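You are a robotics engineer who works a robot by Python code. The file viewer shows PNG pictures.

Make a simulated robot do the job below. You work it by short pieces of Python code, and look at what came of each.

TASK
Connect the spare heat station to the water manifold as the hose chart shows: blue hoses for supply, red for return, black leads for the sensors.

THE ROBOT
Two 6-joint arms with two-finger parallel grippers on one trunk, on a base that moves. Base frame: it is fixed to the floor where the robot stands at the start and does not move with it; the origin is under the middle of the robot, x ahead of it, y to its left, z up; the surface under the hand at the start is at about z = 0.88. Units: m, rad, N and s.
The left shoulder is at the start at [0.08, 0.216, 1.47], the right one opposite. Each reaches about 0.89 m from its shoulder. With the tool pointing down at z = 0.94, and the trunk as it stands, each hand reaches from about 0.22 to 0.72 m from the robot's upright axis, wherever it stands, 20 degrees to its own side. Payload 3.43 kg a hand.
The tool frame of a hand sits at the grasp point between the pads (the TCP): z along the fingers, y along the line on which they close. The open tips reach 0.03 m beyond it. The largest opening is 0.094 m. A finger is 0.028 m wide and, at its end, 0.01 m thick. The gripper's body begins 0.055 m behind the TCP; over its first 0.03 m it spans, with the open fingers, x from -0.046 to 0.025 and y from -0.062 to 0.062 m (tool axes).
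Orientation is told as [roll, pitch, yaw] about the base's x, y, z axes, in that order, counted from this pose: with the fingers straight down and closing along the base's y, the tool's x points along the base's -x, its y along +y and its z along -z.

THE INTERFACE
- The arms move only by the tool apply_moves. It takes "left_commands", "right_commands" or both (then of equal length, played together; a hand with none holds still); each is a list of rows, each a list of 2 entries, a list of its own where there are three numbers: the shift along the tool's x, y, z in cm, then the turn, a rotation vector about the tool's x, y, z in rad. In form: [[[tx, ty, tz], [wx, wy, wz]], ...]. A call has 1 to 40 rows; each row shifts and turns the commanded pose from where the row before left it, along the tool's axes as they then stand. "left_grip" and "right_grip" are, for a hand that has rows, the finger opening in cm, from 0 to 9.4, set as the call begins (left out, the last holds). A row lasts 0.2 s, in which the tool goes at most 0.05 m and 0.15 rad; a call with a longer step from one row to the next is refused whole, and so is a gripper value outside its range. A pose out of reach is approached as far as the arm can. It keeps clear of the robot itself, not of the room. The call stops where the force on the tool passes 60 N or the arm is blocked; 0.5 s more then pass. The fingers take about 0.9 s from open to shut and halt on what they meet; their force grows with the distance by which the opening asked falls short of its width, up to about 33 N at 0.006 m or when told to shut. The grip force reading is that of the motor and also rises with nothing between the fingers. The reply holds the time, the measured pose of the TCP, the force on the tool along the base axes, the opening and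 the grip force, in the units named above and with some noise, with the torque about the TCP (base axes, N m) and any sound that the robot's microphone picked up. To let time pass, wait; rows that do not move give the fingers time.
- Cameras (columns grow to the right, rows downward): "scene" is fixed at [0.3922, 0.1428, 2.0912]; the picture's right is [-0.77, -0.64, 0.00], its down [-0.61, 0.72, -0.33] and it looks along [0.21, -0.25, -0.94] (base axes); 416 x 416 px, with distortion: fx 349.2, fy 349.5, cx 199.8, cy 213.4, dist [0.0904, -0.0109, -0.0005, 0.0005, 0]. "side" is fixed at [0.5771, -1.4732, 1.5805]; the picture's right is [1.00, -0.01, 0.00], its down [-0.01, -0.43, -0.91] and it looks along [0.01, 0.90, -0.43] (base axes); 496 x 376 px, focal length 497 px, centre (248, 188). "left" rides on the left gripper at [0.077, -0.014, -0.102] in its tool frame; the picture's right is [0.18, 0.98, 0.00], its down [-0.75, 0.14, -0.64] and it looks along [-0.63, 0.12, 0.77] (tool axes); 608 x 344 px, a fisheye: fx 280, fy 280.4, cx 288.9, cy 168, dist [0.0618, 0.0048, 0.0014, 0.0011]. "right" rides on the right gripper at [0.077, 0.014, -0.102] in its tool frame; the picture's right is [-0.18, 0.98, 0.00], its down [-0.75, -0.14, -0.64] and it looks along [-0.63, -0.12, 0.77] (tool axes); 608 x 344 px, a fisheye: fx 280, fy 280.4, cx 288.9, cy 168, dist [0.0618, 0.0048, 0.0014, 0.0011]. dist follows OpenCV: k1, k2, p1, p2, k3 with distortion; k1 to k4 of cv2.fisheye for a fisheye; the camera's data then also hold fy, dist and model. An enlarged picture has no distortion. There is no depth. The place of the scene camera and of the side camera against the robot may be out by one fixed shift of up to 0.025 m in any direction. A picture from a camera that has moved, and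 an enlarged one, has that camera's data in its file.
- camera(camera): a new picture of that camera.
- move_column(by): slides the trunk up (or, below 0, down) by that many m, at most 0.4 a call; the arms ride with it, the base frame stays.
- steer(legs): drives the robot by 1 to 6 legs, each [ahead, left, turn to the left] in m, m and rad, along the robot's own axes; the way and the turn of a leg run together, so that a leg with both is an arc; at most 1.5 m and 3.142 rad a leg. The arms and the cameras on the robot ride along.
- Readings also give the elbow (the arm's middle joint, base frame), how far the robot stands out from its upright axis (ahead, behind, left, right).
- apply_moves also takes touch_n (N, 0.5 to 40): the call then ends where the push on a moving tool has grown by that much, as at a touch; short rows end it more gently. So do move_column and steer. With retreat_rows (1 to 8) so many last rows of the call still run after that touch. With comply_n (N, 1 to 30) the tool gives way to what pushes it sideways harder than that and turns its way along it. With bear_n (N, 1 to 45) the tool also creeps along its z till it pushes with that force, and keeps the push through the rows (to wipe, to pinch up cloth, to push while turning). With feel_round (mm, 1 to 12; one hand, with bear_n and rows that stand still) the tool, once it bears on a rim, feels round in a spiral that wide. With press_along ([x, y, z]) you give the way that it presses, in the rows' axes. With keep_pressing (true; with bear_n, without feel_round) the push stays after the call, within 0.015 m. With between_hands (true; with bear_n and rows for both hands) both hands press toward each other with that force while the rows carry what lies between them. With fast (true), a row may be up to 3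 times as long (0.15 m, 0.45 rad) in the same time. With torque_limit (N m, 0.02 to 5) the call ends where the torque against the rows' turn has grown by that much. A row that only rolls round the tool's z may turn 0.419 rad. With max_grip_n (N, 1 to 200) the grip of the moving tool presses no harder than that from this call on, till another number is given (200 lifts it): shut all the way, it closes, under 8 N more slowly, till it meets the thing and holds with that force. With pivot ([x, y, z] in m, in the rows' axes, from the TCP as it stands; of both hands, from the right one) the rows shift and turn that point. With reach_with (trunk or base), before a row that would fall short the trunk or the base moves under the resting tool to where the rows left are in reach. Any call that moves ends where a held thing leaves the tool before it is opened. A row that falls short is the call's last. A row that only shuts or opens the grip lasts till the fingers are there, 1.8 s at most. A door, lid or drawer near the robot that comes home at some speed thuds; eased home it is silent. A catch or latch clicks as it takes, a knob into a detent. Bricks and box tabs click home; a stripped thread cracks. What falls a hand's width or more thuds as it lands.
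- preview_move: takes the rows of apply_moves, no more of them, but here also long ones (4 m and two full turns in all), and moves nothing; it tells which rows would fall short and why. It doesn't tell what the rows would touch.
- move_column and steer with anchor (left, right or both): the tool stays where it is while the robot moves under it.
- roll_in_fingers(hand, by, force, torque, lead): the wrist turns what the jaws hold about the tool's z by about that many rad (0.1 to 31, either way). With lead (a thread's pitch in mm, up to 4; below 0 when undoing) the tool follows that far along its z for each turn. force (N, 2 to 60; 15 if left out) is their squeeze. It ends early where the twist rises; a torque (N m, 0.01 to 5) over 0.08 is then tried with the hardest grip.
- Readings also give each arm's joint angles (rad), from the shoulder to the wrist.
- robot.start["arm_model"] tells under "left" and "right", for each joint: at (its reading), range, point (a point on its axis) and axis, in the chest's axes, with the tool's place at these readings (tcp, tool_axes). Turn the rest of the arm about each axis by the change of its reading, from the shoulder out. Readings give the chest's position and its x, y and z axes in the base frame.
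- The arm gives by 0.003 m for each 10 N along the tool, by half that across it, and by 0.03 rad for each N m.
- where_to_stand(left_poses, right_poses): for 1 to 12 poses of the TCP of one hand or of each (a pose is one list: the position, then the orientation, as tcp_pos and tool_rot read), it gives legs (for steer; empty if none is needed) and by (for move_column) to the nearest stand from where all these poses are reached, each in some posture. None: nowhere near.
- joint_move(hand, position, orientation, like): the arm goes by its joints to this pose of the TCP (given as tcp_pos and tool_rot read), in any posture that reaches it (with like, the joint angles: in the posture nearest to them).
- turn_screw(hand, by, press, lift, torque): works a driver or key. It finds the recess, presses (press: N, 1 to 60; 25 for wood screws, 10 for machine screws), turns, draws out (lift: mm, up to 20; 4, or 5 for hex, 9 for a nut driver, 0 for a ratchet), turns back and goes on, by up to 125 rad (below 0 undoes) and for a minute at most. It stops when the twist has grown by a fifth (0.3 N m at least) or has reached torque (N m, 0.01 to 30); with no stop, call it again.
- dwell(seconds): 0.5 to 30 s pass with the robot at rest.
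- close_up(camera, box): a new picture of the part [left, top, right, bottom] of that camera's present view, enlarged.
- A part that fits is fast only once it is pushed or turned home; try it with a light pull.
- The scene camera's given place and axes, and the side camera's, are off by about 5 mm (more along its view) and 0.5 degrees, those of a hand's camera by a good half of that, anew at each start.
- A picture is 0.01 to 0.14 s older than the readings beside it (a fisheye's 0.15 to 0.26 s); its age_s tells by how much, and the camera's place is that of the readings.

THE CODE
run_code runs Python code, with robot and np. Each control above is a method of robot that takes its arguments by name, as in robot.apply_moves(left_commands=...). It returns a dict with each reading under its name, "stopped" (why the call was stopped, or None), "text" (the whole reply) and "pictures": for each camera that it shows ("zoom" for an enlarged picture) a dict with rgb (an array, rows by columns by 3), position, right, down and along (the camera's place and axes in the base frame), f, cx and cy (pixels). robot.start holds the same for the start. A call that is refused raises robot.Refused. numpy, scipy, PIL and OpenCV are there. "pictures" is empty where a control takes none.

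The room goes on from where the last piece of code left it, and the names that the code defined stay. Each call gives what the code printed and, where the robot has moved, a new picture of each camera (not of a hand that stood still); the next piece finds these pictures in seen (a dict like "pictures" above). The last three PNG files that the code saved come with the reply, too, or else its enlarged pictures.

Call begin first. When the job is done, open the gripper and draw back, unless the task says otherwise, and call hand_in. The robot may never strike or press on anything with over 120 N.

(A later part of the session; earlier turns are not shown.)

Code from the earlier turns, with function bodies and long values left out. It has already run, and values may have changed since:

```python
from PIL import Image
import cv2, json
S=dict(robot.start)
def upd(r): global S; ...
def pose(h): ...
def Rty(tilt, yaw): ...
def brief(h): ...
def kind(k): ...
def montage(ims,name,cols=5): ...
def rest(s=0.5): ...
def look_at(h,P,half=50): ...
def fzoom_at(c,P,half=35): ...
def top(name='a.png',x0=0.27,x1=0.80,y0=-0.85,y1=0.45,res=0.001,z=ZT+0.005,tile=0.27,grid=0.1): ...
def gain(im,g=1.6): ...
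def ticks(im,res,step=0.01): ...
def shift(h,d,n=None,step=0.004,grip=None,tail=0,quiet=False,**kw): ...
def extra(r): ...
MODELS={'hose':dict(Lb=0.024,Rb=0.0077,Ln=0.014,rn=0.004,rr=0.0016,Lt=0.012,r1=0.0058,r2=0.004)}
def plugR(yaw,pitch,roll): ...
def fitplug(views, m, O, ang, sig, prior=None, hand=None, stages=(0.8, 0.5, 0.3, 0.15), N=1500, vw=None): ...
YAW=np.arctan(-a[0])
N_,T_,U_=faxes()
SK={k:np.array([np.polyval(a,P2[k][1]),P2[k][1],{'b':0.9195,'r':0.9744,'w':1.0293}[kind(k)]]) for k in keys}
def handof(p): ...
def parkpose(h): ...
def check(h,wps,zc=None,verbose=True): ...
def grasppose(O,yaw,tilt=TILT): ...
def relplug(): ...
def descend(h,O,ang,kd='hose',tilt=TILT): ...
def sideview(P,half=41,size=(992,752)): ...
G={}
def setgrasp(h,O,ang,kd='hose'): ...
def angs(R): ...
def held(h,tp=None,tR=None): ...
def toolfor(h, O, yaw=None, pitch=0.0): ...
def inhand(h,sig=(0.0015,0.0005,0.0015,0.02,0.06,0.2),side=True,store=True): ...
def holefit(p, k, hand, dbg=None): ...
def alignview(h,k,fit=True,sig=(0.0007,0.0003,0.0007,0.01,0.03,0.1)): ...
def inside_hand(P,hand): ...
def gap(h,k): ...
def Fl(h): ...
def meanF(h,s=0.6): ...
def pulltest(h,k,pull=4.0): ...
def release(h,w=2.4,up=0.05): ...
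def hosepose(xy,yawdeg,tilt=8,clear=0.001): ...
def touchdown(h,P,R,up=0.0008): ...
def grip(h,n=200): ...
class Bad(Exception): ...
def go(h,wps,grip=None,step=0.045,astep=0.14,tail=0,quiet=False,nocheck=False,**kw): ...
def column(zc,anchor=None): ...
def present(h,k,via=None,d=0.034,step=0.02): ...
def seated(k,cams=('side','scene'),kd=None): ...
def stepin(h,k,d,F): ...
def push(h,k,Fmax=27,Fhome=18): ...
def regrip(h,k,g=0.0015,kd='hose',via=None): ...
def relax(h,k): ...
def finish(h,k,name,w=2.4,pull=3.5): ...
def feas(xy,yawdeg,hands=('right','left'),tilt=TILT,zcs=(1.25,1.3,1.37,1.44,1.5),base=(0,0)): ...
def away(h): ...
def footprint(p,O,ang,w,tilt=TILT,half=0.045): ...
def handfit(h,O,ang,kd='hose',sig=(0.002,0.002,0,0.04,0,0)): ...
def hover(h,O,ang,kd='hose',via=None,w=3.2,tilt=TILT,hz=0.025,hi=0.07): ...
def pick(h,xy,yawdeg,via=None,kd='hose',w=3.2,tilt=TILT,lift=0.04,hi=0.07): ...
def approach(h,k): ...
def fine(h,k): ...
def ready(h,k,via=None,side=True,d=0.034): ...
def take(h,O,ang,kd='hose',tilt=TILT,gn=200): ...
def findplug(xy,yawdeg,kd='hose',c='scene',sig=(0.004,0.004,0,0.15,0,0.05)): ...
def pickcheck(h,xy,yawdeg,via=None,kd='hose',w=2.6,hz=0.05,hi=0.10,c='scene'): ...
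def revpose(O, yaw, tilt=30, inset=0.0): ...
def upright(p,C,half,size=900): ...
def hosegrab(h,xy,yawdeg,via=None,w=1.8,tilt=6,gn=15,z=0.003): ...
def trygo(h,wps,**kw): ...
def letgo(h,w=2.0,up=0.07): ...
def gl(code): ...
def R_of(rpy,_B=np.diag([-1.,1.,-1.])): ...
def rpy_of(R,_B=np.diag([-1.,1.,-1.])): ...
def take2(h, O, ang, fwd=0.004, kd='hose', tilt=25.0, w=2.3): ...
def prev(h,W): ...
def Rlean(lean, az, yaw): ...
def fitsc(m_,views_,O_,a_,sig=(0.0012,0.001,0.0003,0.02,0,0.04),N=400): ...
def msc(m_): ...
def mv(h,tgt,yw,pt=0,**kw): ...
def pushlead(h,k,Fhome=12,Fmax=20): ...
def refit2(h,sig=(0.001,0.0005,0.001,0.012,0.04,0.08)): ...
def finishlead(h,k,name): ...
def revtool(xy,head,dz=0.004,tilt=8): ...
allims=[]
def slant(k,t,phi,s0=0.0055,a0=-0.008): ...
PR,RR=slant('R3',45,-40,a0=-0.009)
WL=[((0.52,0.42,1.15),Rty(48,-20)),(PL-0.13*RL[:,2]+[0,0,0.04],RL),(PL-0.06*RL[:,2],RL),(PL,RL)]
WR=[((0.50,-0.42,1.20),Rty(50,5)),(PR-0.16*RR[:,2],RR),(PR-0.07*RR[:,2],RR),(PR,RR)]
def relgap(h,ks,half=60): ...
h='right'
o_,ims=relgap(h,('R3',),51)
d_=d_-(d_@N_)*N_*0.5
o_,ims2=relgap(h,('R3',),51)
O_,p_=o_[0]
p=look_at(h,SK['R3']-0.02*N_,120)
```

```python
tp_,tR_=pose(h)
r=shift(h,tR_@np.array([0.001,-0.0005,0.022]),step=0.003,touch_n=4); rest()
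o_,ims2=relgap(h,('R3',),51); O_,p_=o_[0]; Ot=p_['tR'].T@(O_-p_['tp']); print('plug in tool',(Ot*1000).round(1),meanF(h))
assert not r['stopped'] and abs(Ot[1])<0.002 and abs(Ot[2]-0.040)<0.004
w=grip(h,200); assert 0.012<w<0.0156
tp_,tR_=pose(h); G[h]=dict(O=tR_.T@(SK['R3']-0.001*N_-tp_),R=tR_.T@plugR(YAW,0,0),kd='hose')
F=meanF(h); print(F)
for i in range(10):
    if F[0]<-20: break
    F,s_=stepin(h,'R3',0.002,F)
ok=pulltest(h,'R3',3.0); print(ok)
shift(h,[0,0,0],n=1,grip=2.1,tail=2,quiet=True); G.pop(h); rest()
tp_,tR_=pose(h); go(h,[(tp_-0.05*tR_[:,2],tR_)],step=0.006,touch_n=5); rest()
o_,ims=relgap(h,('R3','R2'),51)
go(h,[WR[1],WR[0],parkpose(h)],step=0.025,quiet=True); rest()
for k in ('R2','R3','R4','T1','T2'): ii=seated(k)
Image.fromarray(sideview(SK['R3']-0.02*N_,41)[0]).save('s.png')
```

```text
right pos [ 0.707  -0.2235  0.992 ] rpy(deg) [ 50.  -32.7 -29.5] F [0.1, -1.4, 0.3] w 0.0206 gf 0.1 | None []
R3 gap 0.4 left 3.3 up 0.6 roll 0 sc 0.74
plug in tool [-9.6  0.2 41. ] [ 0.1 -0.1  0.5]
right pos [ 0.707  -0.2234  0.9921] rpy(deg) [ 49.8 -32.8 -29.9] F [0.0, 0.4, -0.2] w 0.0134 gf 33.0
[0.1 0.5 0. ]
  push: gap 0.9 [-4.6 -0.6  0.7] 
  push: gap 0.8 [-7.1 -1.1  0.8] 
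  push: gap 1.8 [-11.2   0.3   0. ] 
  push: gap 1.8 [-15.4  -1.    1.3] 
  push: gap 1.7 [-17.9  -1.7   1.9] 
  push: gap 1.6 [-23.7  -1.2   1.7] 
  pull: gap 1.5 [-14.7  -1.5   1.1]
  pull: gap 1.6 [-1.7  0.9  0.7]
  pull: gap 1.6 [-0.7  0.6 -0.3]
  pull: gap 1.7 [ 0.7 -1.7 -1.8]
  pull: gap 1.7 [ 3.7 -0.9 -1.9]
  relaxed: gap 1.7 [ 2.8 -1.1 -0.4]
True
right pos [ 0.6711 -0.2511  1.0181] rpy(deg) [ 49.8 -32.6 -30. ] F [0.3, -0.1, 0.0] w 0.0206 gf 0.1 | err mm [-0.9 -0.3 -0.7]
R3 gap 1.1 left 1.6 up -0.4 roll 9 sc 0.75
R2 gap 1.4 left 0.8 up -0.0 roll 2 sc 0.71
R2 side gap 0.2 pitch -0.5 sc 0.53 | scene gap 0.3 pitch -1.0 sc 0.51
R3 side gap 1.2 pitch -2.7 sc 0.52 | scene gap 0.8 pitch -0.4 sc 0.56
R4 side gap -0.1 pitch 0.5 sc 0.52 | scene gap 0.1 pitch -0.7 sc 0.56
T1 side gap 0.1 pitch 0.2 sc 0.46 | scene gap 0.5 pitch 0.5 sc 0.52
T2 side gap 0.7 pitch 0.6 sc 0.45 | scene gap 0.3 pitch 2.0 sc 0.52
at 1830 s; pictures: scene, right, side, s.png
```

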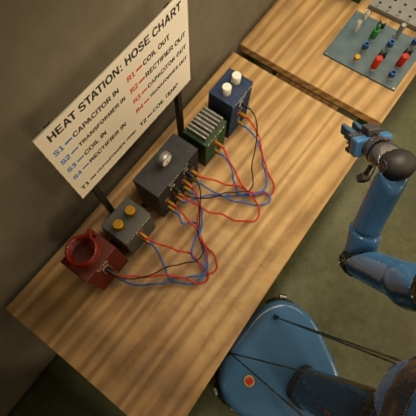

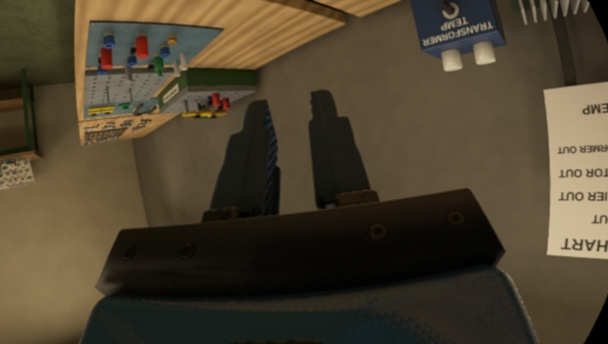

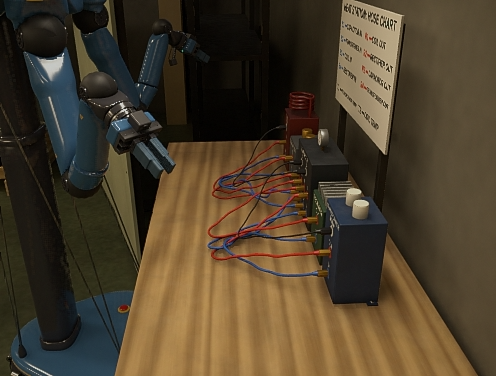

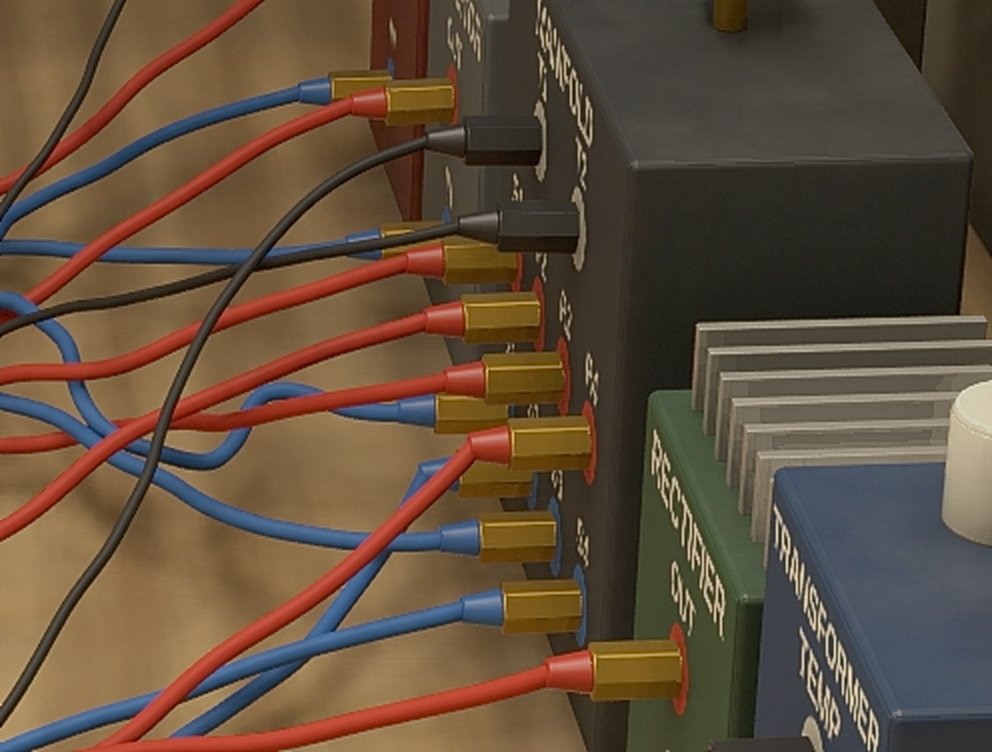

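```python
def sidecrop(k='R3',n=3):
    acc=[upright(fzoom_at('side',SK[k]-0.012*N_,41),SK[k]-0.006*N_,0.022,size=600).astype(float) for _ in range(n)]
    return ticks(np.mean(acc,0).astype(np.uint8),0.044/600)
h='right'
shots=[sidecrop()]
go(h,[WR[0],WR[1],(PR-0.09*RR[:,2],RR)],grip=2.1,step=0.03,quiet=True); rest()
go(h,[(PR+d_-0.022*RR[:,2],RR)],step=0.005,touch_n=4,quiet=True); rest()
o_,_=relgap(h,('R3',),51); O_,p_=o_[0]; Ot=p_['tR'].T@(O_-p_['tp']); print((Ot*1000).round(1))
r=shift(h,pose(h)[1]@(Ot-np.array([-0.0105,0,0.0415])),step=0.003,touch_n=4,quiet=True); rest(); assert not r['stopped']
w=grip(h,200); assert 0.012<w<0.0156
tp_,tR_=pose(h); G[h]=dict(O=tR_.T@(SK['R3']-0.001*N_-tp_),R=tR_.T@plugR(YAW,0,0),kd='hose')
F=meanF(h); shots.append(sidecrop()); took=False
for i in range(14):
    if F[0]<-30: break
    F,s_=stepin(h,'R3',0.002,F)
    if F[0]<-15 and not took: shots.append(sidecrop()); took=True
shots.append(sidecrop()); print(S['right_torque'] if 'right_torque' in S else '')
relax(h,'R3'); shots.append(sidecrop())
shift(h,[0,0,0],n=1,grip=2.1,tail=2,quiet=True); G.pop(h); rest()
tp_,tR_=pose(h); go(h,[(tp_-0.05*tR_[:,2],tR_)],step=0.006,touch_n=5,quiet=True); rest()
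shots.append(sidecrop())
montage(shots,'a.png',3)
```

```text
R3 gap 1.3 left 2.2 up -0.3 roll 9 sc 0.73
[-8.2  0.1 62.8]
right pos [ 0.7037 -0.2249  0.9904] rpy(deg) [ 50.  -32.7 -29.5] F [-0.9, 0.1, 0.5] w 0.0128 gf 32.8
  push: gap 0.9 [-4.   0.8  0. ] 
  push: gap 0.9 [-7.9  0.1 -0.6] 
  push: gap 0.9 [-10.7   0.8   0.2] 
  push: gap 0.8 [-15.4  -2.9  -0.3] 
  push: gap -1.2 [-19.4   0.2   0.1] 
  push: gap -1.5 [-22.6   0.1   0.1] 
  push: gap -0.7 [-25.2   0.4   1.1] 
  push: gap -4.0 [-27.7  -0.6   1.1] 
  push: gap -5.5 [-26.8   0.6   1.3] 
  push: gap -7.0 [-25.4   0.6   0.7] 
  push: gap -7.8 [-31.1   1.    0.2] 

  relaxed: gap -7.9 [-2.1 -1.6  0.1]
at 1866 s; pictures: scene, right, side, a.png
```

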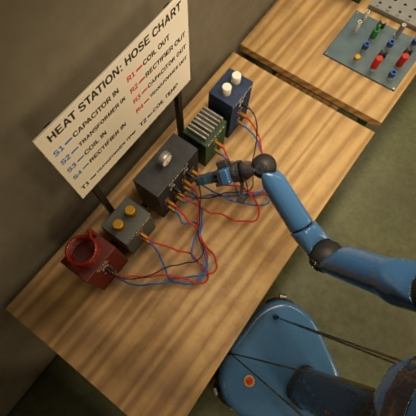

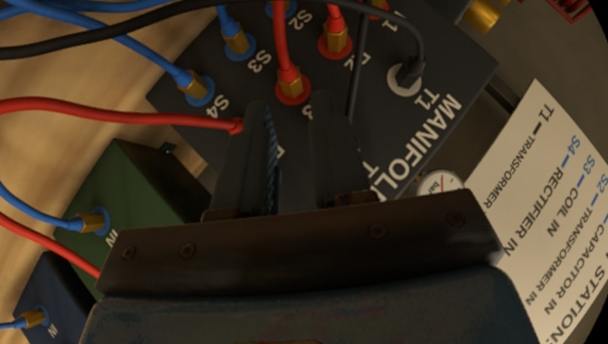

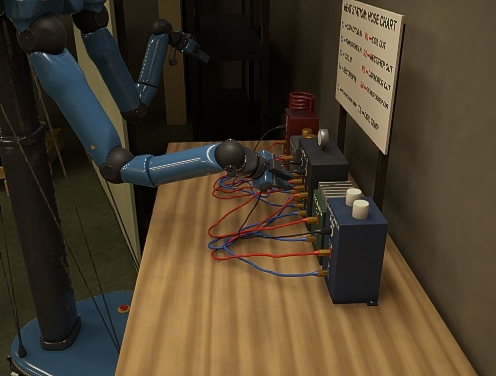

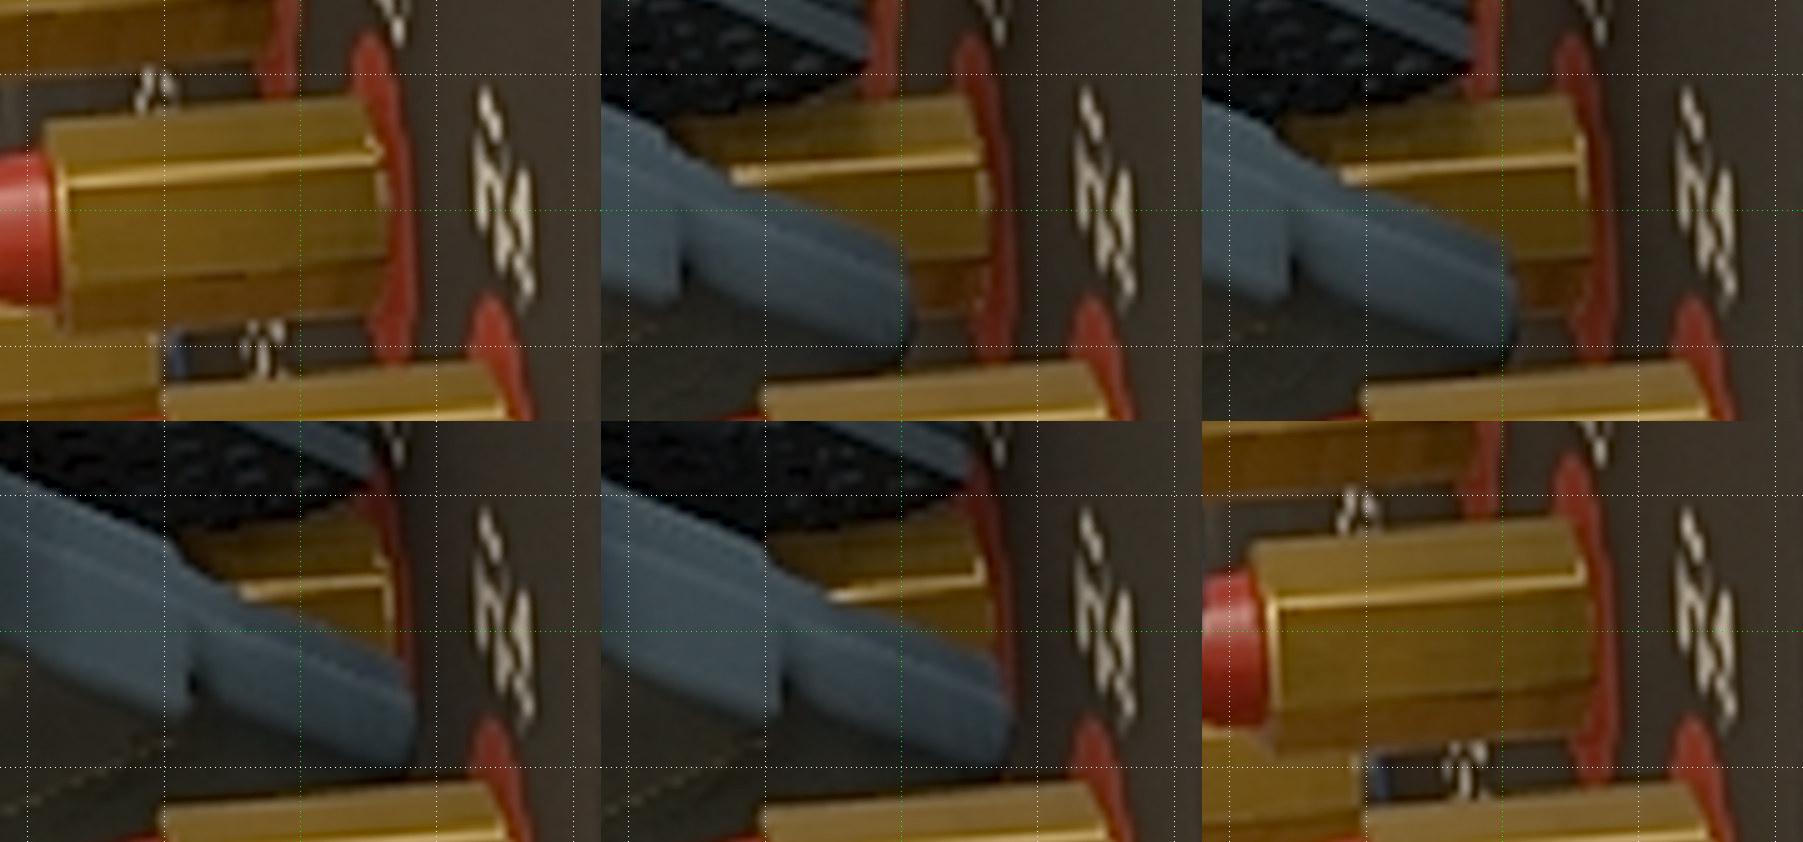

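```python
go(h,[WR[1],WR[0],parkpose(h)],step=0.025,quiet=True); rest()
column(1.47); rest()
r=upd(robot.apply_moves(left_commands=[[[0,0,0],[0,0,0]]]*4,right_commands=[[[0,0,0],[0,0,0]]]*4,left_grip=8.0,right_grip=8.0))
r=robot.dwell(seconds=8); print(extra(r)); rest()
for k in ('S1','S2','S3','S4','R1','R2','R3','R4','T1','T2','capI','capO','coiI','coiO','coiT','recI','recO','traI','traO','traT'): seated(k)
print(brief('left')); print(brief('right'))
top('t.png',0.40,0.82,-0.68,0.28,res=0.0006,z=0.92,tile=0.21,grid=1.0)
Image.fromarray(sideview(np.array([0.66,-0.27,0.96]),75)[0]).save('s.png')
```

```text
chest 1.4664 None []
[]
S1 side gap 0.8 pitch -1.8 sc 0.63 | scene gap 0.8 pitch 1.1 sc 0.62
S2 side gap 0.4 pitch 2.5 sc 0.49 | scene gap 0.5 pitch -0.3 sc 0.56
S3 side gap 0.6 pitch 0.6 sc 0.56 | scene gap 0.3 pitch 1.2 sc 0.60
S4 side gap 0.3 pitch 0.4 sc 0.56 | scene gap 0.7 pitch -1.6 sc 0.58
R1 side gap 0.1 pitch -3.5 sc 0.52 | scene gap 0.8 pitch -2.6 sc 0.56
R2 side gap 0.2 pitch -0.5 sc 0.53 | scene gap 0.3 pitch -1.0 sc 0.51
R3 side gap 1.0 pitch -3.3 sc 0.52 | scene gap 0.5 pitch -0.5 sc 0.57
R4 side gap -0.2 pitch 0.6 sc 0.53 | scene gap 0.2 pitch -1.0 sc 0.56
T1 side gap 0.4 pitch 0.9 sc 0.45 | scene gap 0.4 pitch 1.1 sc 0.53
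T2 side gap 1.2 pitch 0.1 sc 0.46 | scene gap -0.0 pitch -0.7 sc 0.51
capI side gap 1.0 pitch 2.4 sc 0.59 | scene gap 1.0 pitch -0.9 sc 0.58
capO side gap 0.1 pitch -1.9 sc 0.55 | scene gap 0.6 pitch 0.2 sc 0.56
coiI side gap 1.3 pitch -0.9 sc 0.54 | scene gap 1.2 pitch -0.5 sc 0.53
coiO side gap -0.1 pitch -0.0 sc 0.57 | scene gap 0.5 pitch -0.7 sc 0.52
coiT side gap 0.3 pitch 2.5 sc 0.50 | scene gap 1.1 pitch -2.8 sc 0.63
recI side gap -0.2 pitch 0.0 sc 0.59 | scene gap 0.4 pitch -0.3 sc 0.58
recO side gap -0.3 pitch 1.0 sc 0.55 | scene gap -0.3 pitch -0.7 sc 0.60
traI side gap 0.3 pitch 0.0 sc 0.57 | scene gap 1.0 pitch -1.0 sc 0.57
traO side gap -0.3 pitch -0.8 sc 0.56 | scene gap -0.2 pitch 0.2 sc 0.55
traT side gap -0.6 pitch 1.7 sc 0.48 | scene gap 0.5 pitch 0.0 sc 0.57
left pos [0.4007 0.5579 1.2815] rpy(deg) [  0.3 -54.9  39.6] F [-0.8, -0.5, -0.2] w 0.0800 gf 0.2
right pos [ 0.3991 -0.5599  1.2792] rpy(deg) [  0.1 -55.1 -40.2] F [0.5, 0.2, 0.3] w 0.0794 gf 0.0
at 1883 s; pictures: scene, right, left, side, t.png, s.png
```

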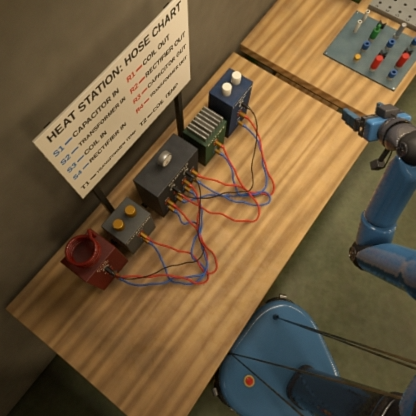

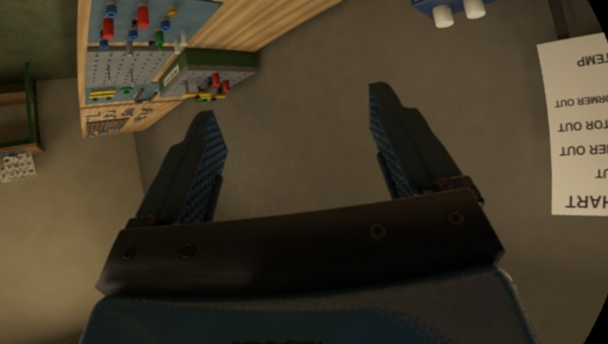

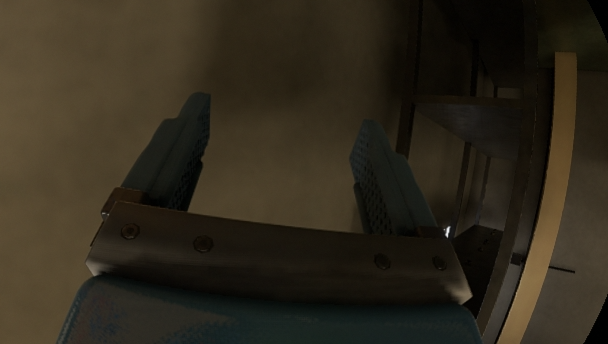

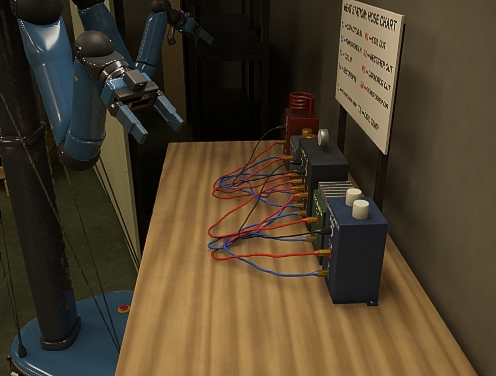

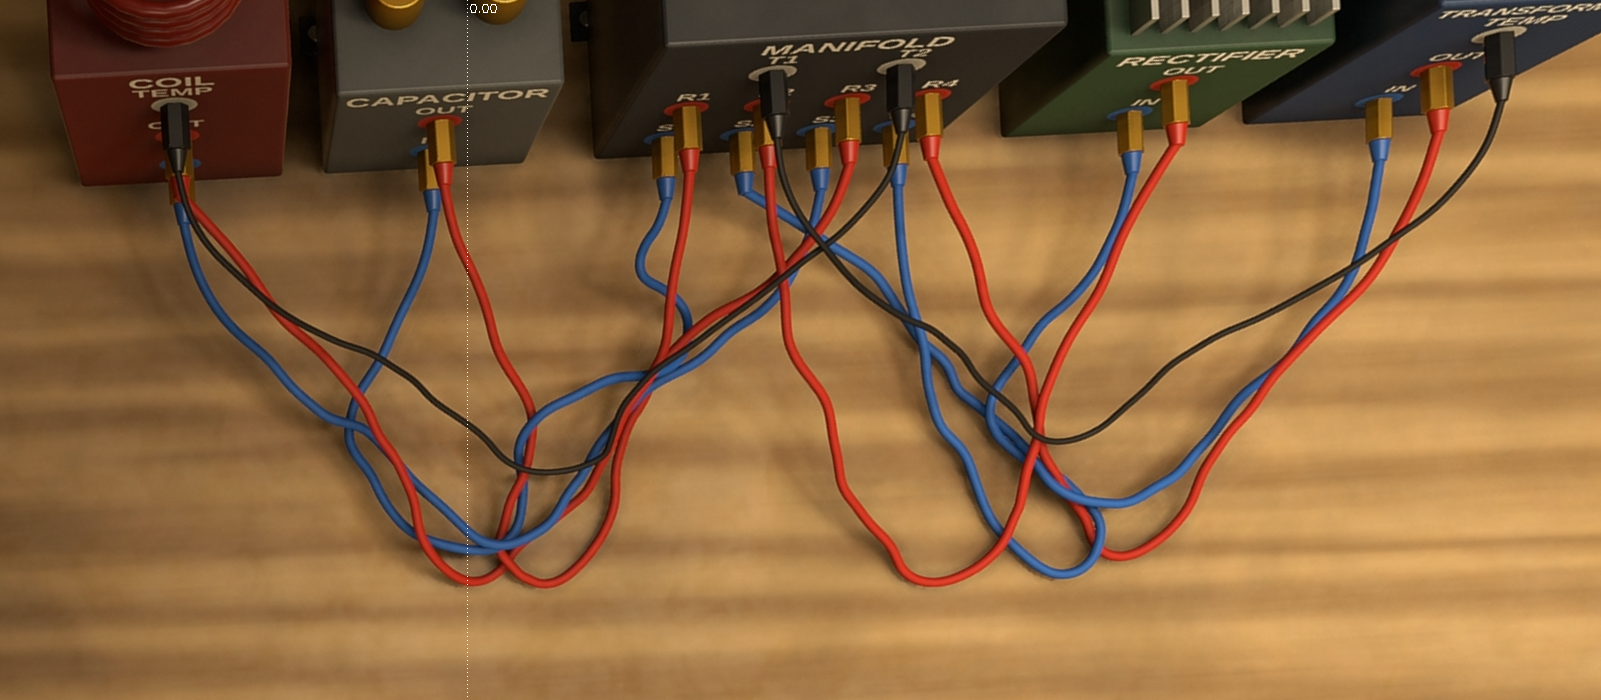

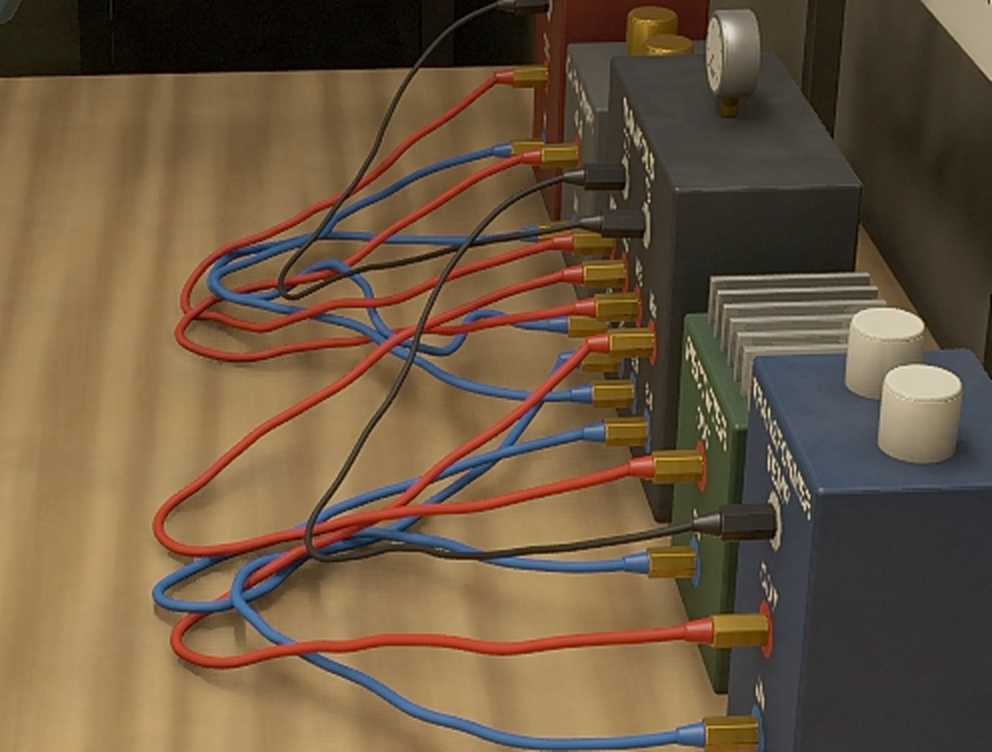

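```python
new=[cv2.resize(upright(fzoom_at('side',SK[k]-0.012*N_,41),SK[k]-0.012*N_,0.03,size=360),(360,252)) for k in ('T1','T2')]
big=lambda i: ticks(cv2.resize(gain(i,1.6),(900,630),interpolation=cv2.INTER_CUBIC),0.06/900)
montage([big(allims[8]),big(allims[9]),big(new[0]),big(new[1])],'a.png',2)
for i in range(3): seated('T2')
for o_,n_ in zip(allims[8:10],new):
    A_=cv2.cvtColor(o_[65:175,40:235],cv2.COLOR_RGB2GRAY).astype(np.float32); B_=cv2.cvtColor(n_[65:175,40:235],cv2.COLOR_RGB2GRAY).astype(np.float32)
    M_=np.eye(2,3,dtype=np.float32); _,M_=cv2.findTransformECC(A_,B_,M_,cv2.MOTION_TRANSLATION); print('shift mm',(M_[:,2]*60/360).round(2))
```

```text
T2 side gap 1.3 pitch -0.2 sc 0.46 | scene gap 0.1 pitch -1.0 sc 0.51
T2 side gap 1.2 pitch -0.2 sc 0.46 | scene gap -0.4 pitch 1.7 sc 0.52
T2 side gap 1.3 pitch -0.1 sc 0.46 | scene gap -0.1 pitch -0.4 sc 0.51
shift mm [-0.01  0.19]
shift mm [-0.3  -1.19]
at 1883 s; pictures: a.png
```

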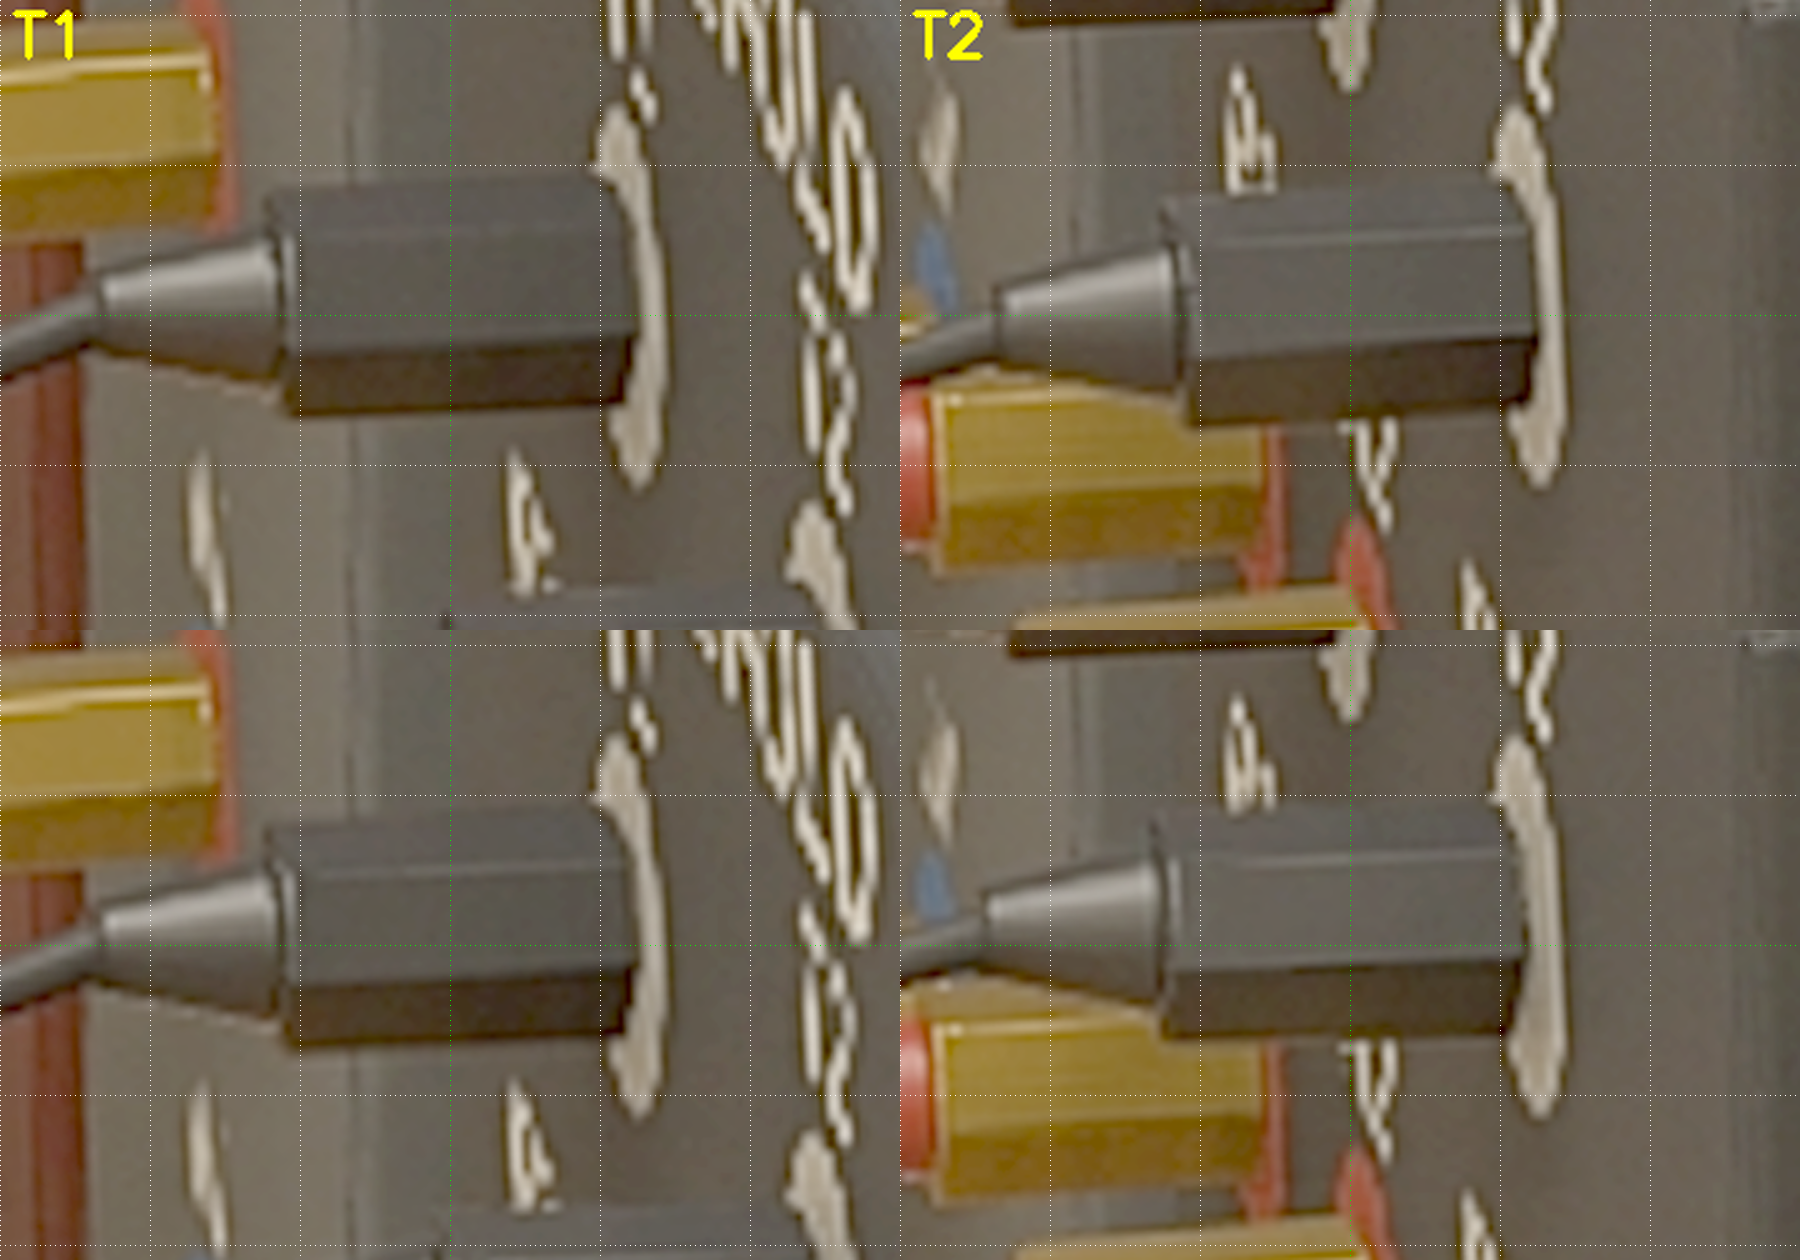

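```python
h='right'
column(1.44); rest()
im=regrip(h,'T2',g=0.0006,kd='lead',via=[((0.52,-0.38,1.2),Rty(46,0)),((0.62,-0.25,1.14),Rty(34,3))])
assert 0.012<S['right_width']<0.0158
F=meanF(h); print(F)
# let the hand follow any side load, then press
for i in range(10):
    if F[0]<-17: break
    F,s_=stepin(h,'T2',0.002,F)
ok=pulltest(h,'T2',3.0); print(ok)
F=meanF(h)
for i in range(6):
    if F[0]<-12: break
    F,s_=stepin(h,'T2',0.002,F)
relax(h,'T2')
release(h,2.4); rest(); away(h)
ii=seated('T2'); seated('T1'); seated('R3'); seated('R4')
new=[cv2.resize(upright(fzoom_at('side',SK[k]-0.012*N_,41),SK[k]-0.012*N_,0.03,size=360),(360,252)) for k in ('T1','T2')]
montage([big(new[0]),big(new[1])],'a.png',2)
```

```text
chest 1.4418 None []
[ 0.0003  0.0021 -0.0001] 0.5598985071435411
right pos [ 0.7134 -0.2232  1.0563] rpy(deg) [ -0.1 -25.    2.8] F [0.2, 0.5, 0.1] w 0.0147 gf 32.9
[ 0.6 -0.   0.3]
  push: gap 1.4 [-5.6 -0.4  0.2] 
  push: gap 1.1 [-7.5  0.2  0.4] 
  push: gap 0.9 [-11.9   1.4   0. ] 
  push: gap 0.7 [-14.2  -0.2   0.1] 
  push: gap 0.6 [-17.1  -0.8  -0.4] 
  pull: gap 0.6 [-10.4  -0.9  -0.4]
  pull: gap 0.6 [-1.5 -0.1  0.5]
  pull: gap 0.6 [3.6 0.8 0.8]
  relaxed: gap 0.6 [2.3 0.1 0.2]
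True
  push: gap 0.6 [-2.6 -1.4  0.2] 
  push: gap 0.6 [-6.5 -0.5  0.1] 
  push: gap 0.7 [-11.4  -0.    0.2] 
  push: gap 0.6 [-15.8  -1.5   0.2] 
  relaxed: gap 0.6 [ 0.7 -1.9 -1.9]
right pos [ 0.6841 -0.2256  1.1075] rpy(deg) [  0.1 -24.9   3.2] F [-0.4, -0.5, 0.5] w 0.0233 gf 0.1 | err mm [ 1.  -0.3 -1. ]
T2 side gap 0.1 pitch 2.1 sc 0.47 | scene gap -0.5 pitch -0.4 sc 0.52
T1 side gap 0.4 pitch 0.6 sc 0.48 | scene gap 0.5 pitch 0.8 sc 0.51
R3 side gap 0.8 pitch -2.8 sc 0.51 | scene gap 0.3 pitch 0.6 sc 0.57
R4 side gap -0.1 pitch 0.1 sc 0.53 | scene gap 0.2 pitch -1.4 sc 0.57
at 1925 s; pictures: scene, right, left, side, a.png
```

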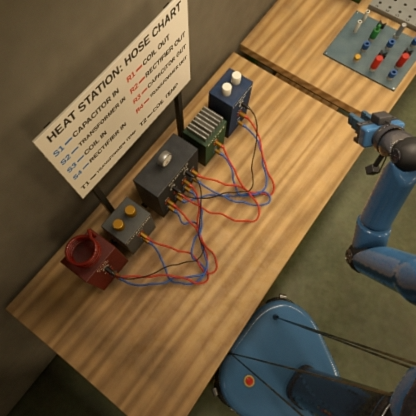

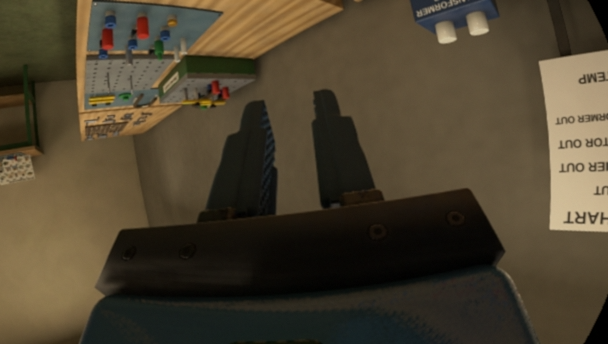

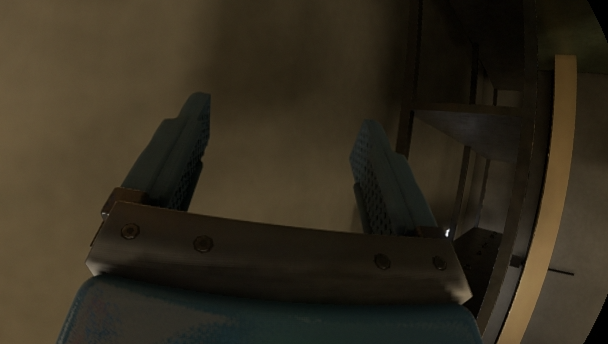

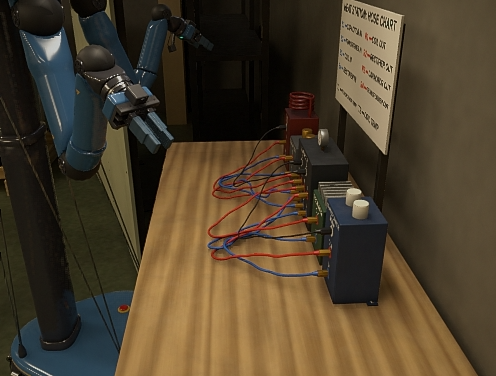

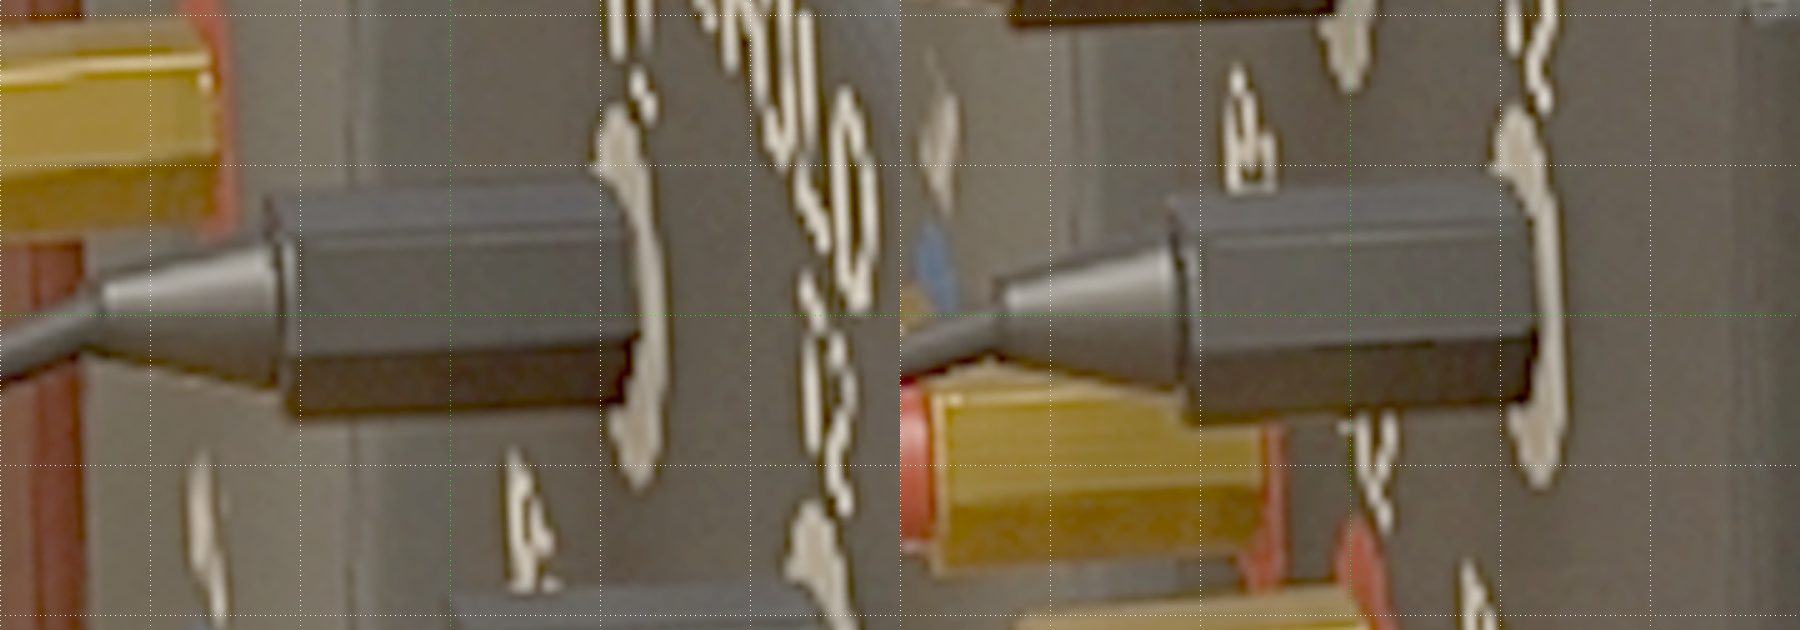

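```python
r=upd(robot.apply_moves(right_commands=[[[0,0,0],[0,0,0]]]*4,right_grip=8.0))
r=robot.dwell(seconds=10); print(extra(r)); rest()
for k in ('S1','S2','S3','S4','R1','R2','R3','R4','T1','T2','capI','capO','coiI','coiO','coiT','recI','recO','traI','traO','traT'): seated(k)
print(brief('left')); print(brief('right'))
top('t.png',0.40,0.82,-0.68,0.28,res=0.0006,z=0.92,tile=0.21,grid=1.0)
```

```text
[]
S1 side gap 0.8 pitch -1.8 sc 0.63 | scene gap 0.8 pitch 0.8 sc 0.63
S2 side gap 0.5 pitch 2.4 sc 0.49 | scene gap 0.5 pitch -0.4 sc 0.56
S3 side gap 0.2 pitch 0.7 sc 0.57 | scene gap 0.4 pitch 0.7 sc 0.59
S4 side gap 0.1 pitch 0.9 sc 0.56 | scene gap 0.4 pitch 0.2 sc 0.58
R1 side gap 0.1 pitch -3.5 sc 0.53 | scene gap 0.6 pitch -1.8 sc 0.56
R2 side gap 0.3 pitch 1.0 sc 0.53 | scene gap 0.3 pitch -1.1 sc 0.51
R3 side gap 0.8 pitch -3.0 sc 0.52 | scene gap 0.3 pitch 0.7 sc 0.57
R4 side gap -0.1 pitch 0.5 sc 0.52 | scene gap 0.2 pitch -1.3 sc 0.57
T1 side gap 0.1 pitch 0.8 sc 0.48 | scene gap 0.5 pitch 0.5 sc 0.51
T2 side gap 0.3 pitch 1.8 sc 0.47 | scene gap -0.6 pitch -0.0 sc 0.53
capI side gap 0.5 pitch 2.8 sc 0.57 | scene gap 1.0 pitch -1.3 sc 0.58
capO side gap 0.0 pitch -1.8 sc 0.54 | scene gap 0.6 pitch 0.2 sc 0.56
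coiI side gap 1.3 pitch -1.4 sc 0.55 | scene gap 1.8 pitch -2.9 sc 0.54
coiO side gap -0.1 pitch 0.1 sc 0.57 | scene gap 0.8 pitch -0.9 sc 0.52
coiT side gap 0.6 pitch 2.0 sc 0.50 | scene gap 1.1 pitch -2.9 sc 0.63
recI side gap -0.1 pitch 0.0 sc 0.58 | scene gap 0.3 pitch 0.2 sc 0.58
recO side gap -0.4 pitch 1.0 sc 0.55 | scene gap -0.4 pitch -0.8 sc 0.60
traI side gap 0.3 pitch 0.3 sc 0.56 | scene gap 1.0 pitch -1.1 sc 0.57
traO side gap -0.3 pitch -0.8 sc 0.56 | scene gap -0.2 pitch 0.4 sc 0.55
traT side gap -0.6 pitch 0.7 sc 0.48 | scene gap 0.5 pitch 0.1 sc 0.57
left pos [0.4017 0.5585 1.2558] rpy(deg) [  0.4 -54.8  39.5] F [-0.5, -1.1, 1.1] w 0.0800 gf 0.0
right pos [ 0.3986 -0.5583  1.2515] rpy(deg) [ -0.1 -54.9 -39.9] F [0.5, -0.1, 0.3] w 0.0795 gf 0.0
at 1937 s; pictures: scene, right, side, t.png
```

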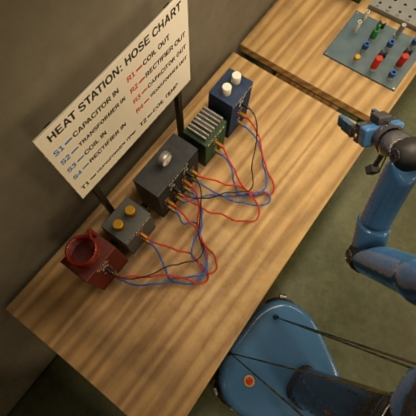

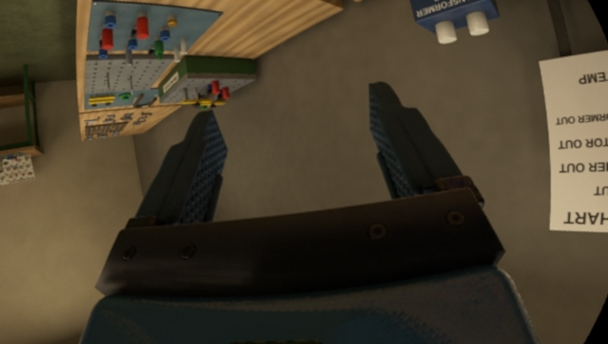

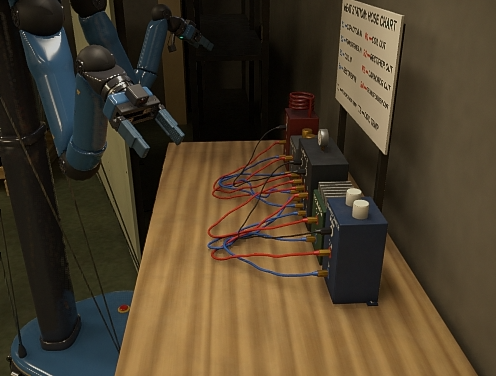

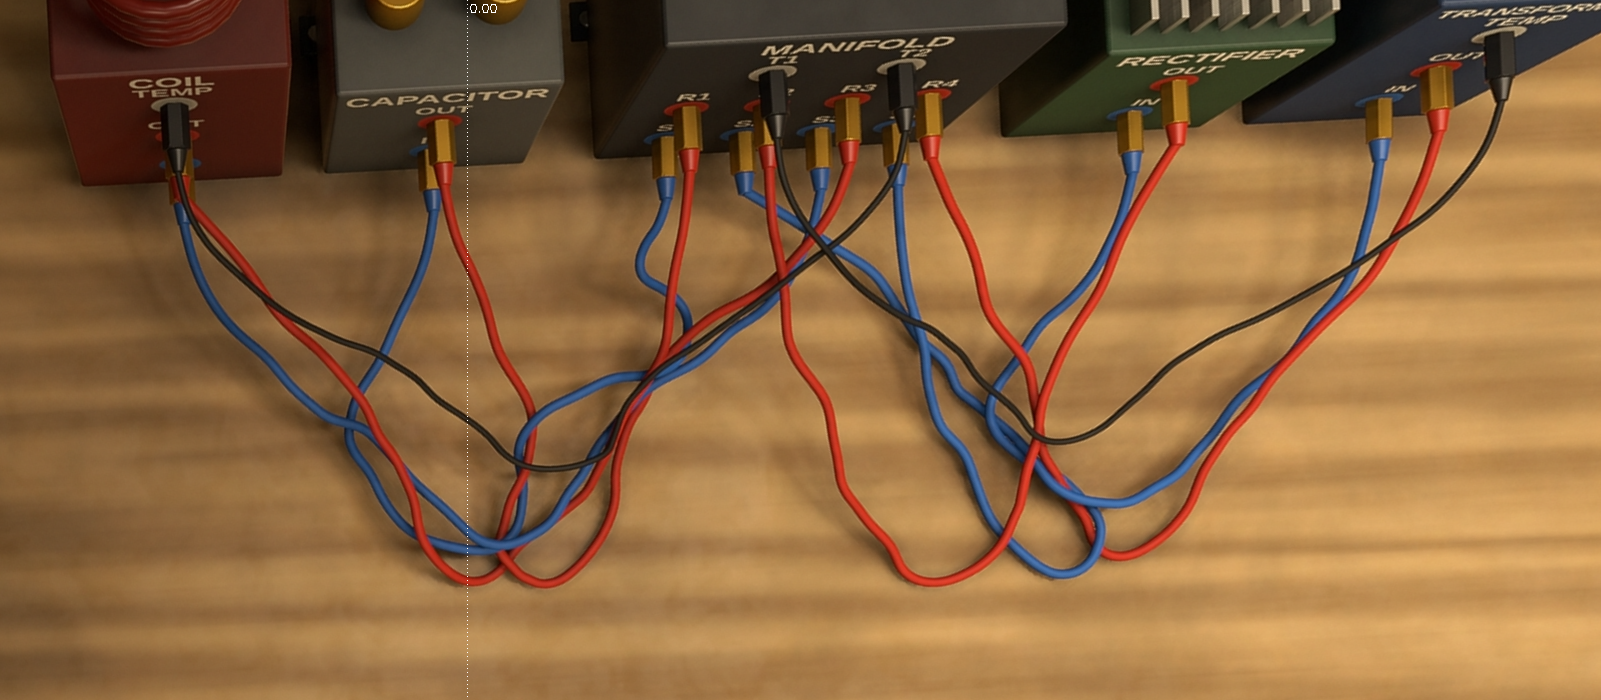

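Request:
hand_in()

```text
Handed in.
```

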